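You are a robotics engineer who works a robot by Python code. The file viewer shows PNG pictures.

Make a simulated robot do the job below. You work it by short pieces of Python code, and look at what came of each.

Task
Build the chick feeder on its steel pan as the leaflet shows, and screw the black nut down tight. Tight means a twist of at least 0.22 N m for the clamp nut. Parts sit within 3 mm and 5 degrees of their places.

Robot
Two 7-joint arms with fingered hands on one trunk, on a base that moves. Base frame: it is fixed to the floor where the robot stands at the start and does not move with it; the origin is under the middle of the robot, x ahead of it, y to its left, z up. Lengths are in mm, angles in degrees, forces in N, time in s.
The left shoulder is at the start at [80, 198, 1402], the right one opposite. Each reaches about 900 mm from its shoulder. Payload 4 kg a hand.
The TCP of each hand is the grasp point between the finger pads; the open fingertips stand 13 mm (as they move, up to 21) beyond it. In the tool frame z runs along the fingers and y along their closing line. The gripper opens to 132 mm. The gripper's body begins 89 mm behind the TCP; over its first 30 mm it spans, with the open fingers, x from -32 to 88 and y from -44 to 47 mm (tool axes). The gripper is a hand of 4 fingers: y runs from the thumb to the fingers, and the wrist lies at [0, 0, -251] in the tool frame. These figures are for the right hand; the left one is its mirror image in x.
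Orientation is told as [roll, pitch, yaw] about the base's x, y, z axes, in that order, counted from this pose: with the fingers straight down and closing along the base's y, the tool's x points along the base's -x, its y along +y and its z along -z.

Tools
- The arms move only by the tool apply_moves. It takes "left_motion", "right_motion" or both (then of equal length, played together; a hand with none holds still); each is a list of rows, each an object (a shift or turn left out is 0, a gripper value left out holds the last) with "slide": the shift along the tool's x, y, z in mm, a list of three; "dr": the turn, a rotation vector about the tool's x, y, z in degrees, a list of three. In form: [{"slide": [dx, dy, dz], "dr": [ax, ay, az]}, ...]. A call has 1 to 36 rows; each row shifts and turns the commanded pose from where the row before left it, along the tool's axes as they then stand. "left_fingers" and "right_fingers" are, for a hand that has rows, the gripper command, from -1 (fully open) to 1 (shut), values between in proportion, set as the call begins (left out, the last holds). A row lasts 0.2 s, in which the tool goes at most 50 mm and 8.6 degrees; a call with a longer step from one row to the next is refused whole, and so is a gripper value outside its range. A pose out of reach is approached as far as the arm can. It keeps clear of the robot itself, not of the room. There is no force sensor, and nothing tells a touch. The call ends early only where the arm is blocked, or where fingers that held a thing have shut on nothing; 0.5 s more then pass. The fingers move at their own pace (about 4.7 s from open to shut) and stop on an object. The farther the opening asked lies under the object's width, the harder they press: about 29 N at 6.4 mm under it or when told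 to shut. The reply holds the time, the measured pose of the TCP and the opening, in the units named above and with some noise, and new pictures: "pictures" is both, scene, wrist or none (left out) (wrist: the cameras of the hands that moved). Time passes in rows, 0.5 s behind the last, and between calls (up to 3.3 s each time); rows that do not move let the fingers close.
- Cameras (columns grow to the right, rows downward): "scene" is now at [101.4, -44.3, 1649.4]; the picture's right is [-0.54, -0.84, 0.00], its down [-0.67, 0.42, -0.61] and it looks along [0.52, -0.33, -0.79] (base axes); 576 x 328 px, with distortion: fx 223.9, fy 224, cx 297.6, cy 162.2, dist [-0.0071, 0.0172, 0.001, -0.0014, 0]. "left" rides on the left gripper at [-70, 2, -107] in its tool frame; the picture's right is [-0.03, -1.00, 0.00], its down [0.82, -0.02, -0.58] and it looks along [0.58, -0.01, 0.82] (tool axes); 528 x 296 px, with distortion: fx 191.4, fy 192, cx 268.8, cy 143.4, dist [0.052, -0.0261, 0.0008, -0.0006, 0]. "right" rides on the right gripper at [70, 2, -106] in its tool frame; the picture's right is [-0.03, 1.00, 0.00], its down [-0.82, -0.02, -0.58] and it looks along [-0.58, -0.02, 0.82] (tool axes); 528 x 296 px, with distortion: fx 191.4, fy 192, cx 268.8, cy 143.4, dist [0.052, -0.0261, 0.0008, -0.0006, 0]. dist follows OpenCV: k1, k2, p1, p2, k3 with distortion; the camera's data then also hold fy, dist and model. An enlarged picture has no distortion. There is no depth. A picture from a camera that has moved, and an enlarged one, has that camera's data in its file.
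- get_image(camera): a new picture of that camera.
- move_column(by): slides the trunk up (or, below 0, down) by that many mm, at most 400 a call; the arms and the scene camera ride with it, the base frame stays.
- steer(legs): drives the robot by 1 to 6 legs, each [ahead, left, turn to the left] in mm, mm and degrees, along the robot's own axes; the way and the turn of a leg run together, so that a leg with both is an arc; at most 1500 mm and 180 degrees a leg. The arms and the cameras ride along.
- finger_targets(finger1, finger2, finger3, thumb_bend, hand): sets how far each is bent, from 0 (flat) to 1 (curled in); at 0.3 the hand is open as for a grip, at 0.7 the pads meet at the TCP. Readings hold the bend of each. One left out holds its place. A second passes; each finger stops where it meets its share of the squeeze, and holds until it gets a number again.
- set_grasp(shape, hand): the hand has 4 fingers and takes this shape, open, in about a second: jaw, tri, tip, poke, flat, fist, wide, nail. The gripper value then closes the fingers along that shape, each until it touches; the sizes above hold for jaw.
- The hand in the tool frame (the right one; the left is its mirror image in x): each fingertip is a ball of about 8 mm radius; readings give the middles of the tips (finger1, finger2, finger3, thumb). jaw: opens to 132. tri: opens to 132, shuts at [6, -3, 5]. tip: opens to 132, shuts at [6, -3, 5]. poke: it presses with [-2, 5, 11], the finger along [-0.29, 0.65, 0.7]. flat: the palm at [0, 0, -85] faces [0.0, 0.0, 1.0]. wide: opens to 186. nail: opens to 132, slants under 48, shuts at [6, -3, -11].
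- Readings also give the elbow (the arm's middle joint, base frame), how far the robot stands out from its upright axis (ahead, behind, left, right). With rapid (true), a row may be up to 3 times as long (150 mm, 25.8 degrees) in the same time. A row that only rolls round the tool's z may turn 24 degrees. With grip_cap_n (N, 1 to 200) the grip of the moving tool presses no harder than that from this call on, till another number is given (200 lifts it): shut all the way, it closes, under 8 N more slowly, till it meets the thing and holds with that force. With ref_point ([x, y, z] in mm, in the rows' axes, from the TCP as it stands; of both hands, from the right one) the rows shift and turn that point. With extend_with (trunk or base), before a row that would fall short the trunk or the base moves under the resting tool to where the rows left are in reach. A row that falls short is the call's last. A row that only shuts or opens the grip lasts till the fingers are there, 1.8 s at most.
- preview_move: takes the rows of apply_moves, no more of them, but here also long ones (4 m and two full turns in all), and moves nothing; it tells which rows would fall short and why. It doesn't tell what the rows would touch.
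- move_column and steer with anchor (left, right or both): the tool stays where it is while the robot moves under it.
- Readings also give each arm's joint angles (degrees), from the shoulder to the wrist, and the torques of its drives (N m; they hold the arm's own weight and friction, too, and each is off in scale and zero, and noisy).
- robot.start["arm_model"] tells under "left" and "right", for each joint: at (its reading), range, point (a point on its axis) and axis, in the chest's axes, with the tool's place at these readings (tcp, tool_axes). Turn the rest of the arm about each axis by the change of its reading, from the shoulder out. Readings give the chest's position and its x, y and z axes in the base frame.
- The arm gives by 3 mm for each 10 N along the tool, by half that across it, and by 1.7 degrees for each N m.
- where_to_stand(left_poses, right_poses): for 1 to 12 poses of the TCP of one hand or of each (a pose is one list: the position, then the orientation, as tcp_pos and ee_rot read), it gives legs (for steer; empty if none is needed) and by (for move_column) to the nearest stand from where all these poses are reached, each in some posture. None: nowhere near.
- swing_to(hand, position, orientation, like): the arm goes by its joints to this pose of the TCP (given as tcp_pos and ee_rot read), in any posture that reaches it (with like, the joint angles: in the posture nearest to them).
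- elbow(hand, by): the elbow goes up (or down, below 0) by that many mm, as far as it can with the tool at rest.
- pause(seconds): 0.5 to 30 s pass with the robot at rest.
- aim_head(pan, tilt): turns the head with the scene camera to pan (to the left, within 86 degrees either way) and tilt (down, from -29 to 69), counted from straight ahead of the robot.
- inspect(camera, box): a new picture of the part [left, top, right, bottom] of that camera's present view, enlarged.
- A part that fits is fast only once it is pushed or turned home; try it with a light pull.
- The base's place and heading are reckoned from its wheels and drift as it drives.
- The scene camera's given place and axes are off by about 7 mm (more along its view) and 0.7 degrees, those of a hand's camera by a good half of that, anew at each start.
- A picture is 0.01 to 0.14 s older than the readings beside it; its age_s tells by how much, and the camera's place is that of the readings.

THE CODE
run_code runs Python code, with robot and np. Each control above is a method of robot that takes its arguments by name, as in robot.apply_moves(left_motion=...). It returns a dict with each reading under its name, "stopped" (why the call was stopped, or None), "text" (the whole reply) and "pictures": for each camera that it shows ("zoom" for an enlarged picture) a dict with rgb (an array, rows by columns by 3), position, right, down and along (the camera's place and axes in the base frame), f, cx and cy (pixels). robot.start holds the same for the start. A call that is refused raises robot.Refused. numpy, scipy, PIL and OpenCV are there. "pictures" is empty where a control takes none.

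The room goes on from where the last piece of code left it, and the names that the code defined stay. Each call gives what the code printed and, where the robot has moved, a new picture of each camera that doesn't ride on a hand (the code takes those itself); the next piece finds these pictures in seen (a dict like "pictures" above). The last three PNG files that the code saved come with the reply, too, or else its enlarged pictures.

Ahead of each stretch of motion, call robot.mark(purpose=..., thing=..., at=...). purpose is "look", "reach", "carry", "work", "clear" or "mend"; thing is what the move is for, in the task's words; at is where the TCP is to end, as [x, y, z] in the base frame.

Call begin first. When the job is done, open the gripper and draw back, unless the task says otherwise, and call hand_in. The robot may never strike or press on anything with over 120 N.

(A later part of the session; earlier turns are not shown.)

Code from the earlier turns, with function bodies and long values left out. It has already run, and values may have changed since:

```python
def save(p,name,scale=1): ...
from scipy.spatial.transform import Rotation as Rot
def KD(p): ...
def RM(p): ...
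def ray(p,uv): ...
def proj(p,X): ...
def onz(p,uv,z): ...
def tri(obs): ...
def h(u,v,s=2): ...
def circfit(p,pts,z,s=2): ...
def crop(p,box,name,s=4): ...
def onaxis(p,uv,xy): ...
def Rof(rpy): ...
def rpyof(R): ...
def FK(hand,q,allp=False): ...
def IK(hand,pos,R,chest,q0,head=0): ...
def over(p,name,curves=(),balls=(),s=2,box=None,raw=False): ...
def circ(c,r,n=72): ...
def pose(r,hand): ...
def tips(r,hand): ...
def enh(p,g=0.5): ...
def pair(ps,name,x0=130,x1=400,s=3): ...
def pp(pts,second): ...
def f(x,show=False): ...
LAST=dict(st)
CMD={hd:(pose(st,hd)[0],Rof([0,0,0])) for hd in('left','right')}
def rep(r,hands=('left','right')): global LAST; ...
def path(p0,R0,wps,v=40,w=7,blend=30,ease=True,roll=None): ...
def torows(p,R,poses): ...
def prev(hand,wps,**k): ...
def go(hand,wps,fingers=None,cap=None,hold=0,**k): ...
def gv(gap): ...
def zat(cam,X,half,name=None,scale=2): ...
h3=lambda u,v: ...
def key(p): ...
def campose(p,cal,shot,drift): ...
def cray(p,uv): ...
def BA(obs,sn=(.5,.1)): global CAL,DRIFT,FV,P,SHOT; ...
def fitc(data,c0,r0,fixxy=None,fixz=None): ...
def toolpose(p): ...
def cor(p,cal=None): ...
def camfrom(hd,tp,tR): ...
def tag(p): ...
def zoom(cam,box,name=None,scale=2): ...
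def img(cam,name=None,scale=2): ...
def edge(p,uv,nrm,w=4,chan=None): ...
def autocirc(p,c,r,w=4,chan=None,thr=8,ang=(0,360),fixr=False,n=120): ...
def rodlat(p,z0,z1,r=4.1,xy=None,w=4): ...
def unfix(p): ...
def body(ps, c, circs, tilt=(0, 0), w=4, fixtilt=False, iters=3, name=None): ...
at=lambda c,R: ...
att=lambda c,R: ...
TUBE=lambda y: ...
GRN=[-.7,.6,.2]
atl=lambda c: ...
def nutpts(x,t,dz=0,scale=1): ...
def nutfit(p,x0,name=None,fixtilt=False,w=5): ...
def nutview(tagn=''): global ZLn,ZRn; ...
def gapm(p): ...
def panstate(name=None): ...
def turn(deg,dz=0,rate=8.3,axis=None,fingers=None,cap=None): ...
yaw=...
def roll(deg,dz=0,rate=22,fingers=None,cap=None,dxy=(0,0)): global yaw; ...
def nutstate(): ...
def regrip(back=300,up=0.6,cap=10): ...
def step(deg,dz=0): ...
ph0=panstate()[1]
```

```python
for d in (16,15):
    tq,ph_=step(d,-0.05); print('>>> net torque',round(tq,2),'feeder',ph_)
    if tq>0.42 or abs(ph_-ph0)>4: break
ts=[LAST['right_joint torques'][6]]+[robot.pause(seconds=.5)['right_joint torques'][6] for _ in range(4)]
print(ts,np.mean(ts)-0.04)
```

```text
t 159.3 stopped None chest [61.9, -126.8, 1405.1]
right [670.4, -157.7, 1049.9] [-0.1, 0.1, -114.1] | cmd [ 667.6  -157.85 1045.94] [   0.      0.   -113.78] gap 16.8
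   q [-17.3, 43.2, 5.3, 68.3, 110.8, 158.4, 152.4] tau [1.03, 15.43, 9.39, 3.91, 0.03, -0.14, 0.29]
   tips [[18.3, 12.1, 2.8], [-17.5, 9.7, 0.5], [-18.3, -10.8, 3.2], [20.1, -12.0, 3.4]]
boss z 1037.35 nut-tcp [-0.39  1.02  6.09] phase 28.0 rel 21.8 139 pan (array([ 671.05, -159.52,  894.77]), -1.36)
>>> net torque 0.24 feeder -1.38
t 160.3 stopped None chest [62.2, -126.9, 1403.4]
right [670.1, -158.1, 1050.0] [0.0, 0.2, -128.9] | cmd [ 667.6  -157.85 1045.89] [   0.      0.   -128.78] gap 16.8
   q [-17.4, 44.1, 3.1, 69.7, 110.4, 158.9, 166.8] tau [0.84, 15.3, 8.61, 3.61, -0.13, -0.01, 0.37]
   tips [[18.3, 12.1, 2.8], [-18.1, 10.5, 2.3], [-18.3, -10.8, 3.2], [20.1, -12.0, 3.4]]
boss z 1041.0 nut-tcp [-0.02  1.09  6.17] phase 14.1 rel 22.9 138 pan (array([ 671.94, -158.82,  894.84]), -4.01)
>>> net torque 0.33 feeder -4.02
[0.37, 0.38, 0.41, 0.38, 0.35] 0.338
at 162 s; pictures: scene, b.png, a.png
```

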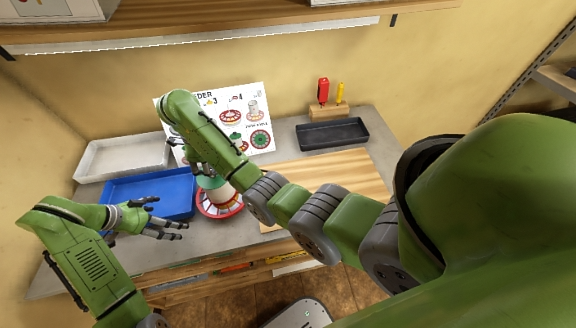

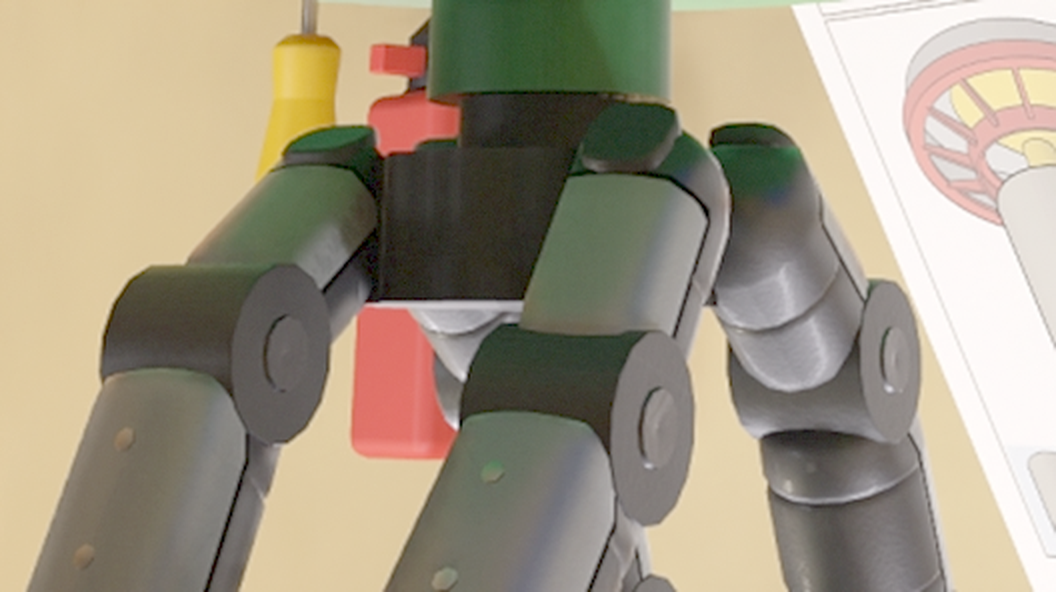

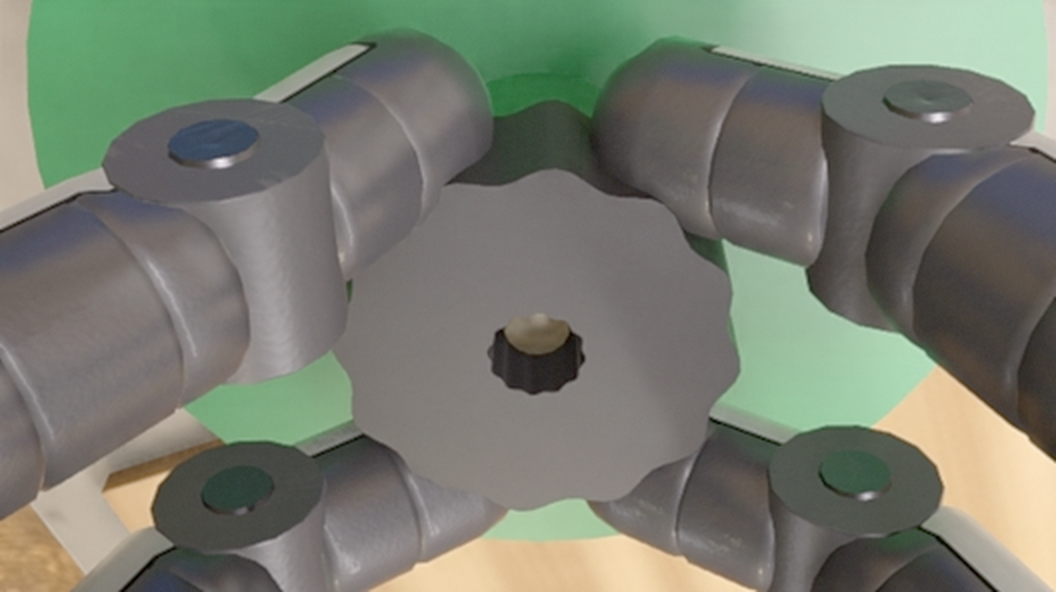

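```python
r=go('right',[(CMD['right'][0]+[0,0,1.0],None,1),(CMD['right'][0]+[0,0,4.0],None,3)],fingers=gv(37),hold=1,ease=False)
assert min(abs(t[1]) for t in r['right_fingertips'])>23
x=nutstate()
```

```text
t 163.4 stopped None chest [62.8, -126.4, 1404.4]
right [669.7, -157.7, 1052.1] [0.0, 0.0, -129.3] | cmd [ 667.6  -157.85 1049.89] [   0.      0.   -128.78] gap 30.0
   q [-17.4, 43.8, 3.9, 69.6, 109.2, 160.2, 166.0] tau [0.32, 17.4, 11.3, 4.95, 0.05, 0.02, 0.07]
   tips [[17.6, 20.5, 3.7], [-18.7, 18.8, 4.3], [-17.7, -20.6, 3.6], [20.2, -20.8, 4.5]]
Traceback (most recent call last):
  File "code80", line 3, in <module>
    assert min(abs(t[1]) for t in r['right_fingertips'])>23
           ^^^^^^^^^^^^^^^^^^^^^^^^^^^^^^^^^^^^^^^^^^^^^^^^
AssertionError
at 163 s; pictures: scene
```

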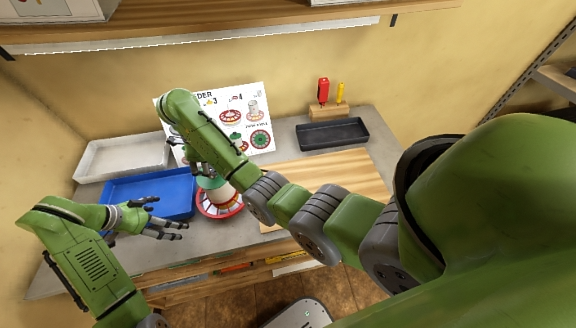

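```python
r=robot.pause(seconds=.5); rep(r,['right']); x=nutstate()
```

```text
t 163.9 stopped None chest [62.9, -126.2, 1404.4]
right [669.8, -157.6, 1052.1] [0.0, 0.0, -129.3] | cmd [ 667.6  -157.85 1049.89] [   0.      0.   -128.78] gap 38.0
   q [-17.4, 43.8, 3.9, 69.6, 109.1, 160.3, 166.0] tau [0.58, 16.97, 11.12, 5.32, 0.02, -0.08, -0.01]
   tips [[18.1, 26.7, 4.5], [-18.1, 26.3, 4.5], [-17.7, -27.2, 5.5], [19.0, -27.0, 5.0]]
boss z 1033.4 nut-tcp [0.08 1.08 4.23] phase 14.1 rel 22.9 176 pan (array([ 671.83, -158.94,  894.95]), -5.16)
at 164 s; pictures: scene, b.png, a.png
```

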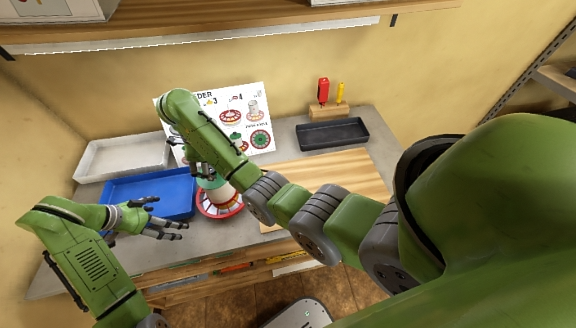

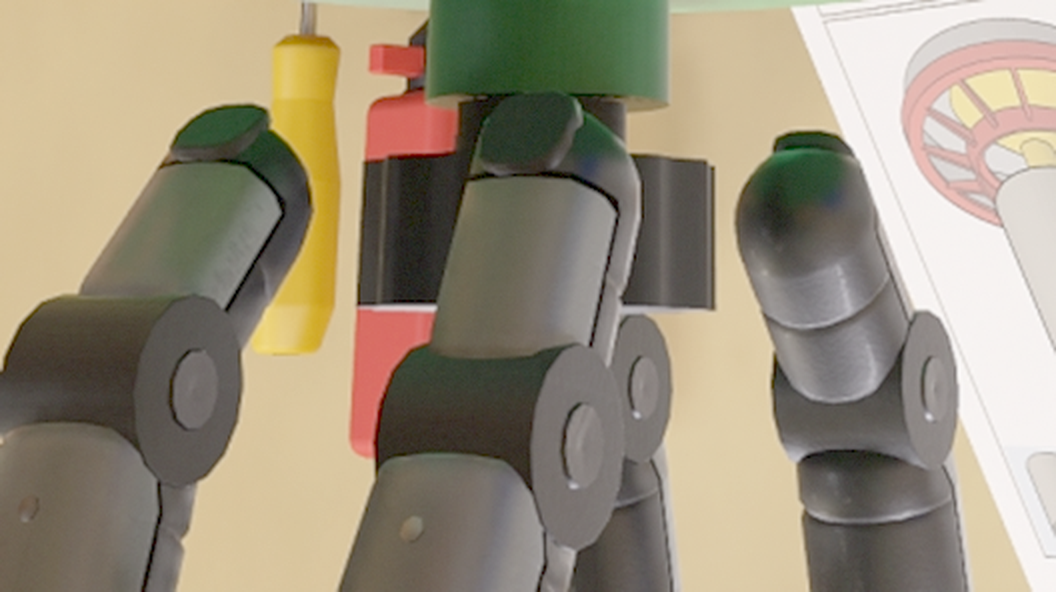

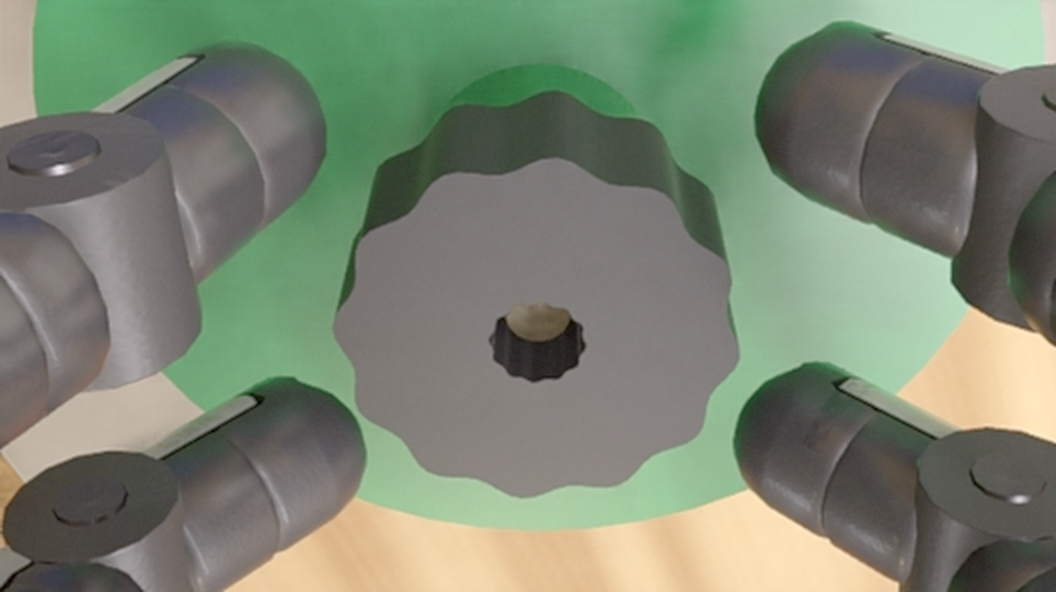

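```python
r=roll(-38,dz=1.0,rate=19,dxy=(0.1,0.6)); x=nutstate(); rel0=(x[5]-panstate()[1])%30
r=go('right',[],fingers=gv(12.5),cap=26,hold=2)
r=go('right',[(CMD['right'][0]+[0,0,-8.5],None,3)],ease=False); x=nutstate(); ph0=panstate()[1]
for d in (11,10):
    tq,ph_=step(d,-0.03); print('>>> net torque',round(tq,2),'feeder',ph_)
    if tq>0.45 or abs(ph_-ph0)>3: break
ts=[LAST['right_joint torques'][6]]+[robot.pause(seconds=.5)['right_joint torques'][6] for _ in range(2)]
print(ts,np.mean(ts)-0.04,rel0)
```

```text
t 165.3 stopped None chest [62.8, -126.2, 1404.4]
right [669.5, -159.0, 1052.5] [0.0, -0.1, -91.3] | cmd [ 667.7  -157.25 1050.89] [  0.     0.   -90.78] gap 37.6
   q [-17.4, 40.9, 10.1, 65.6, 110.7, 158.4, 129.7] tau [0.53, 17.11, 11.19, 5.22, 0.12, -0.14, 0.07]
   tips [[18.1, 26.7, 4.5], [-18.1, 26.3, 4.5], [-17.7, -27.2, 5.5], [18.7, -26.3, 4.7]]
boss z 1033.35 nut-tcp [0.29 1.28 3.5 ] phase 14.2 rel 14.9 178 pan (array([ 671.86, -158.89,  894.92]), -5.17)
t 167.4 stopped None chest [64.2, -126.8, 1403.7]
right [670.6, -158.1, 1051.1] [-0.2, -0.1, -91.4] | cmd [ 667.7  -157.25 1050.89] [  0.     0.   -90.78] gap 19.1
   q [-17.4, 41.0, 10.1, 65.5, 110.7, 158.4, 129.8] tau [0.28, 20.04, 14.21, 7.06, -0.04, -0.03, 0.02]
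   tips [[17.5, 15.2, 4.2], [-18.1, 10.4, 1.7], [-18.5, -9.8, 2.3], [18.9, -14.4, 2.7]]
t 168.5 stopped None chest [60.6, -126.4, 1404.3]
right [670.9, -157.5, 1048.7] [0.3, -0.1, -91.5] | cmd [ 667.7  -157.25 1042.39] [  0.     0.   -90.78] gap 19.0
   q [-17.3, 41.7, 8.4, 66.1, 112.9, 156.1, 131.8] tau [0.17, 13.96, 7.97, 3.05, 0.23, -0.35, 0.09]
   tips [[18.2, 14.9, 3.3], [-17.8, 9.2, 1.6], [-18.5, -9.8, 2.3], [19.0, -14.2, 2.9]]
boss z 1032.65 nut-tcp [0.66 1.87 6.23] phase 14.0 rel 14.8 166 pan (array([ 673.65, -158.54,  894.39]), -5.32)
t 169.6 stopped None chest [62.3, -127.3, 1404.4]
right [671.6, -156.4, 1047.7] [0.2, 0.4, -101.4] | cmd [ 667.7  -157.25 1042.36] [   0.      0.   -101.78] gap 18.2
   q [-17.2, 42.2, 7.0, 67.4, 112.7, 156.8, 141.3] tau [0.64, 13.4, 8.22, 3.52, -0.11, 0.18, 0.47]
   tips [[18.1, 13.1, 2.8], [-17.6, 9.3, 0.9], [-17.9, -9.5, 2.1], [19.7, -11.7, 2.4]]
boss z 1033.1 nut-tcp [-0.16  1.7   7.18] phase 9.9 rel 21.7 148 pan (array([ 672.67, -158.77,  894.83]), -6.33)
>>> net torque 0.42 feeder -6.34
t 170.4 stopped None chest [62.0, -127.4, 1404.4]
right [671.3, -156.5, 1047.7] [0.5, 0.4, -111.5] | cmd [ 667.7  -157.25 1042.33] [   0.      0.   -111.78] gap 18.2
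   q [-17.3, 42.6, 5.6, 68.7, 112.2, 157.0, 151.1] tau [1.21, 14.08, 8.09, 3.11, 0.02, 0.04, 0.46]
   tips [[18.1, 13.1, 2.8], [-17.6, 9.3, 0.9], [-17.9, -9.5, 2.1], [19.7, -11.7, 2.4]]
boss z 1033.05 nut-tcp [0.1  1.76 7.21] phase 0.3 rel 22.1 138 pan (array([ 672.67, -158.43,  894.75]), -13.22)
>>> net torque 0.42 feeder -13.2
[0.46, 0.43, 0.4] 0.39 19.31137167265959
at 171 s; pictures: scene, b.png, a.png
```

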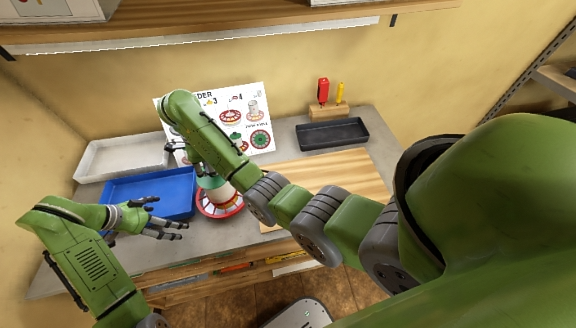

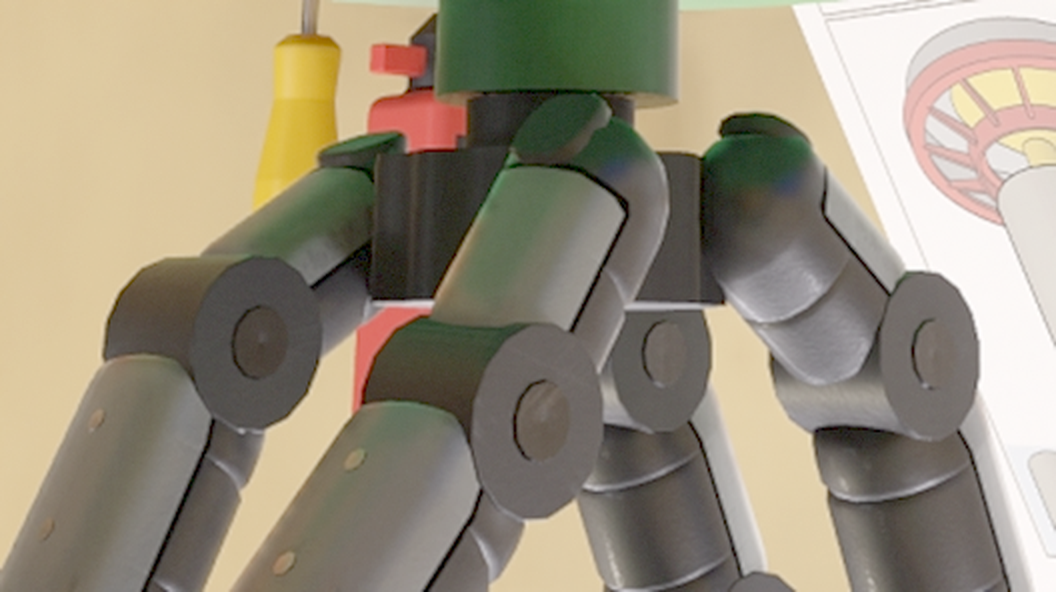

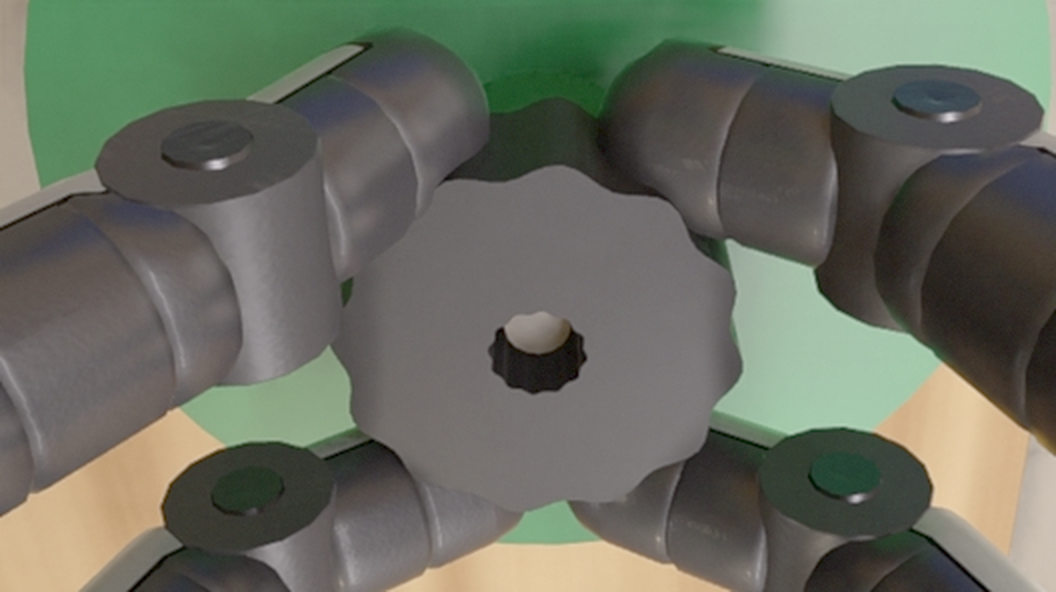

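```python
robot.mark(purpose='clear',thing='black nut',at=[560,-330,1130])
p0,R0_=CMD['right']; Rb=Rot.from_euler('z',3,degrees=True).as_matrix()@R0_; yaw+=3
r=go('right',[(p0+[0,0,1.0],Rb,1),(p0+[0,0,7.0],Rb,3)],fingers=gv(60),hold=2,ease=False)
x=nutstate(); print((x[5]-panstate()[1])%30)
```

```text
t 173.3 stopped None chest [62.5, -126.4, 1403.9]
right [670.6, -158.7, 1049.4] [-0.2, 0.0, -109.5] | cmd [ 667.7  -157.25 1049.33] [   0.      0.   -108.78] gap 60.9
   q [-17.2, 42.3, 7.0, 67.4, 110.4, 159.1, 147.2] tau [0.42, 16.77, 11.06, 5.33, 0.13, -0.12, 0.06]
   tips [[17.0, 38.7, 5.2], [-18.5, 37.9, 5.6], [-18.1, -38.2, 4.8], [18.4, -38.1, 5.0]]
boss z 1033.25 nut-tcp [0.85 2.18 5.11] phase 1.5 rel 20.3 173 pan (array([ 672.53, -158.68,  894.82]), -13.56)
15.027322102250032
at 173 s; pictures: scene, b.png, a.png
```

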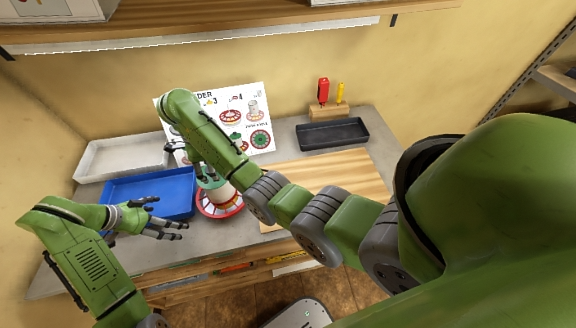

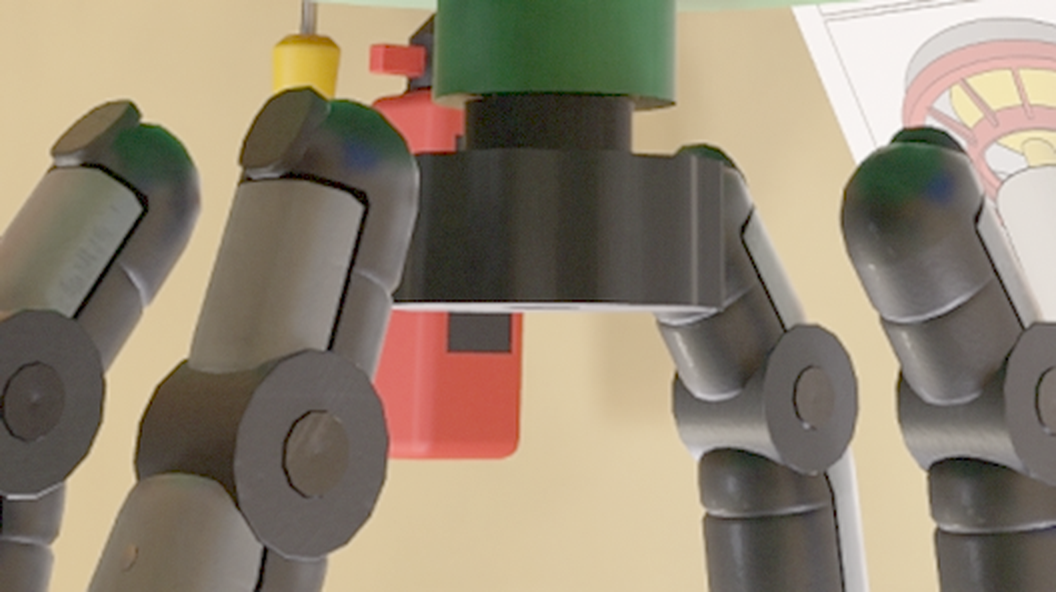

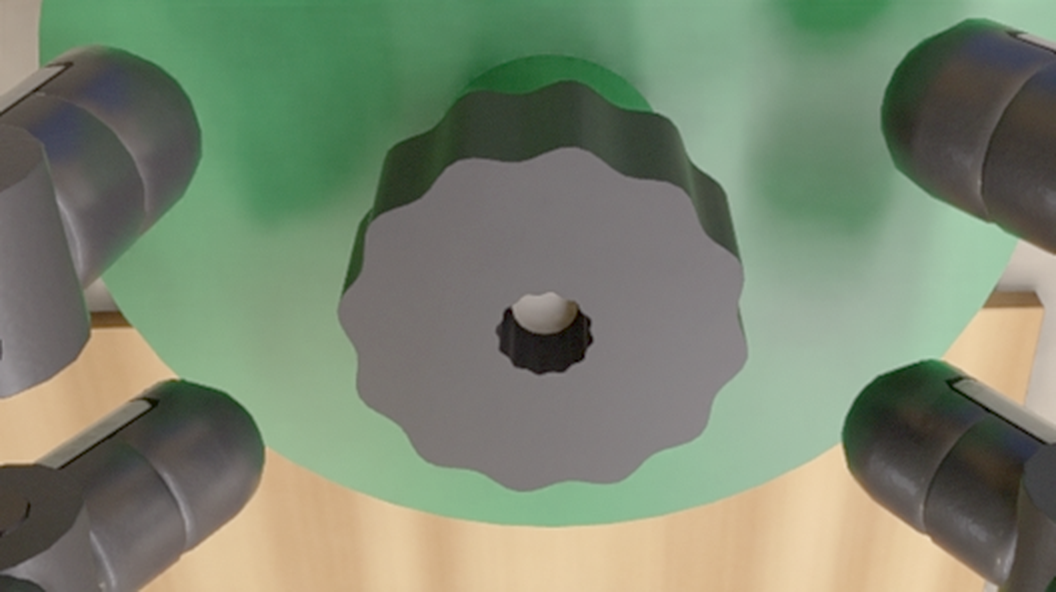

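```python
p0=CMD['right'][0].copy()
wps=[(p0+[0,0,45],None,18),(np.array([590,-420,1085.]),Rof([0,0,-55]),36)]
t=robot.preview_move(right_motion=torows(*CMD['right'],path(*CMD['right'],wps)))['text']; print(t)
if 'fall short' not in t:
    robot.mark(purpose='clear',thing='chick feeder',at=[590,-420,1085])
    r=go('right',wps,fingers=-1,cap=200)
    ZSf=zoom('scene',[190,155,260,226],'a.png'); u=unfix(ZSf)
    print('ring',body([u],[670.5,-156,895.5],[(0,100.09,(130,350),[.8,-.6,0]),(22.3,56.2,(130,280),None)]))
    print('lid',body([u],[670.5,-156,1033.5],[(-15.6,55.9,(-80,100),GRN),(-18.6,55.9,(130,250),GRN)],w=5))
    print('nut',autocirc(u,[670.5,-156,1053.8],4.3,w=5))
    ZLf=zoom('left',[165,70,370,250]); q=dict(ZLf); q['rgb']=np.asarray(enh(ZLf,.75)['rgb'])[::-1,::-1]; save(q,'b.png',3)
    print(panstate(), rodlat(ZLf,930,1005,r=51.9,xy=[672,-158.7],w=4)[1][::4].T)
```

```text
every row is in reach
right fingertips at the last pose, as now bent (base frame): [[611.0, -383.0, 1080.0], [631.0, -413.0, 1080.0], [568.0, -456.0, 1080.0], [547.0, -426.0, 1080.0]]
t 176.9 stopped None chest [62.4, -127.9, 1404.7]
right [589.4, -420.8, 1087.0] [0.0, -0.1, -55.5] | cmd [ 590. -420. 1085.] [  0.   0. -55.] gap 131.8
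   q [12.1, -3.2, 85.3, 31.4, 118.5, 149.5, 72.2] tau [0.08, 11.59, 11.48, 5.02, 0.07, -0.02, 0.07]
   tips [[17.9, 73.0, 6.0], [-17.9, 73.8, 5.9], [-18.2, -73.8, 6.0], [19.3, -75.4, 4.8]]
ring (array([ 654.42, -152.73,  924.74,    3.01,    1.44]), 125, 188, 0.24)
lid (array([ 673.39, -155.21, 1034.33,    0.08,    1.29]), 197, 200, 0.12)
nut (array([ 669.56, -155.77, 1053.8 ]), 1.98, 110, 0.27)
(array([ 672.62, -157.87,  894.8 ]), -13.54) [[930.   945.79 961.58 977.37 993.16]
 [  0.59   0.28   0.53   0.37   0.02]
 [100.75 100.08 100.82 101.06 100.76]]
at 177 s; pictures: scene, a.png, b.png
```

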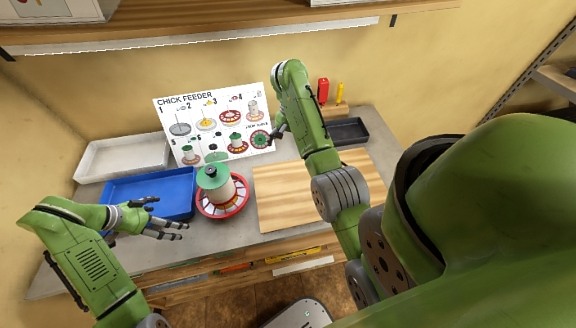

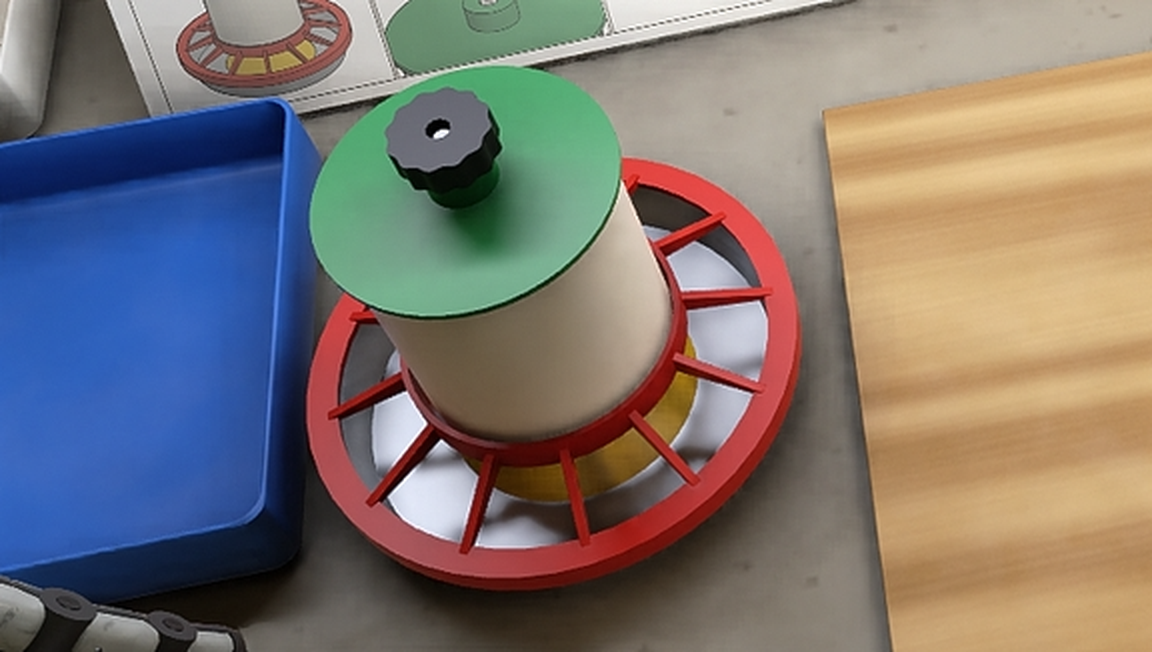

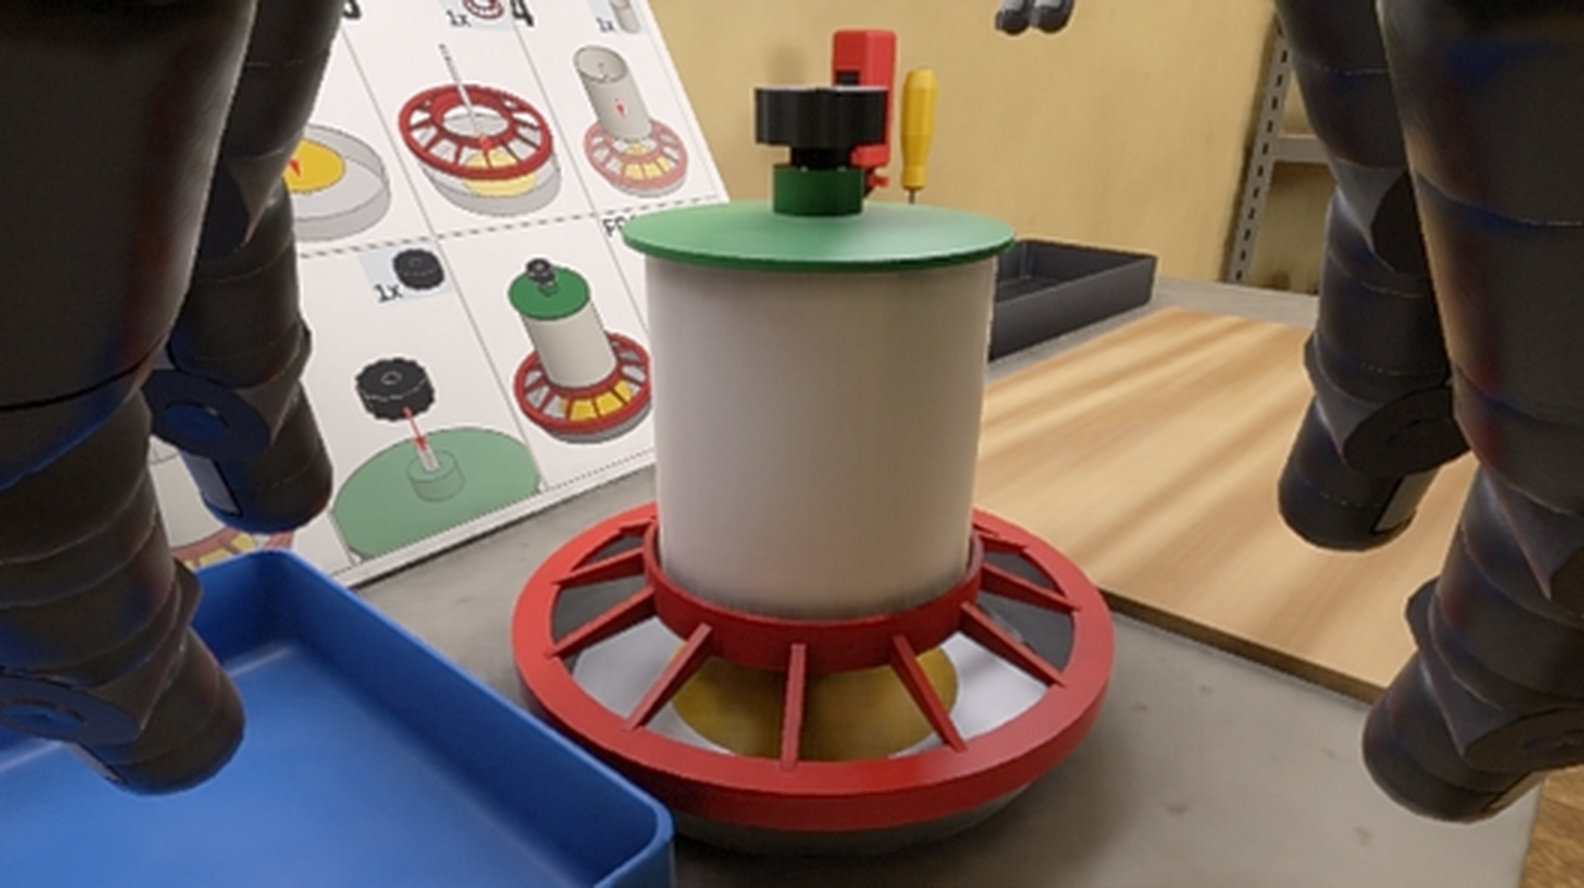

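```python
RED=[.8,-.6,0]
print('ring scene',body([u],[672.3,-155,895.5],[(0,100.09,(-80,-25),RED),(0,100.09,(70,100),RED),(-12.3,100.09,(120,250),RED),(0,88.5,(100,300),[-.8,.6,0])],w=5,name='a.png'))
print('ring left',body([ZLf],[672.6,-157.9,894.8],[(0,100.09,(20,230),RED),(22.3,56.2,(10,210),None)],w=2))
print('cone',autocirc(u,[672,-155.5,864],51.8,w=4,chan=[0,.7,-.7],ang=(140,290)))
print('nut',nutfit(u,[672,-155.5,1053.8,0,0,1.5],fixtilt=True))
```

```text
ring scene (array([ 671.2 , -155.22,  896.25,    0.05,    0.27]), 327, 371, 0.14)
ring left (array([ 672.36, -157.58,  894.59,    0.15,    0.24]), 177, 200, 0.15)
cone (array([ 670.92, -155.25,  864.  ]), 52.03, 71, 0.09)
nut (array([ 666.55, -155.75, 1060.27,   -0.  ,    0.  ,    1.  ]), 178)
at 177 s; pictures: a.png
```

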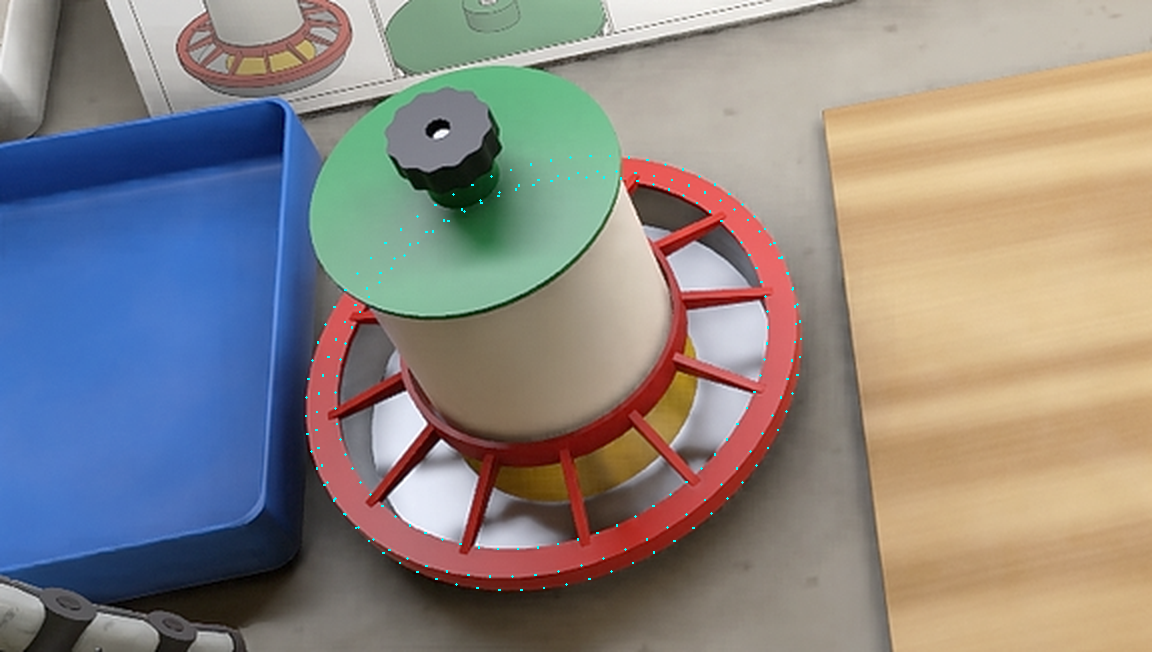

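Request:
hand_in()

```text
Handed in.
```

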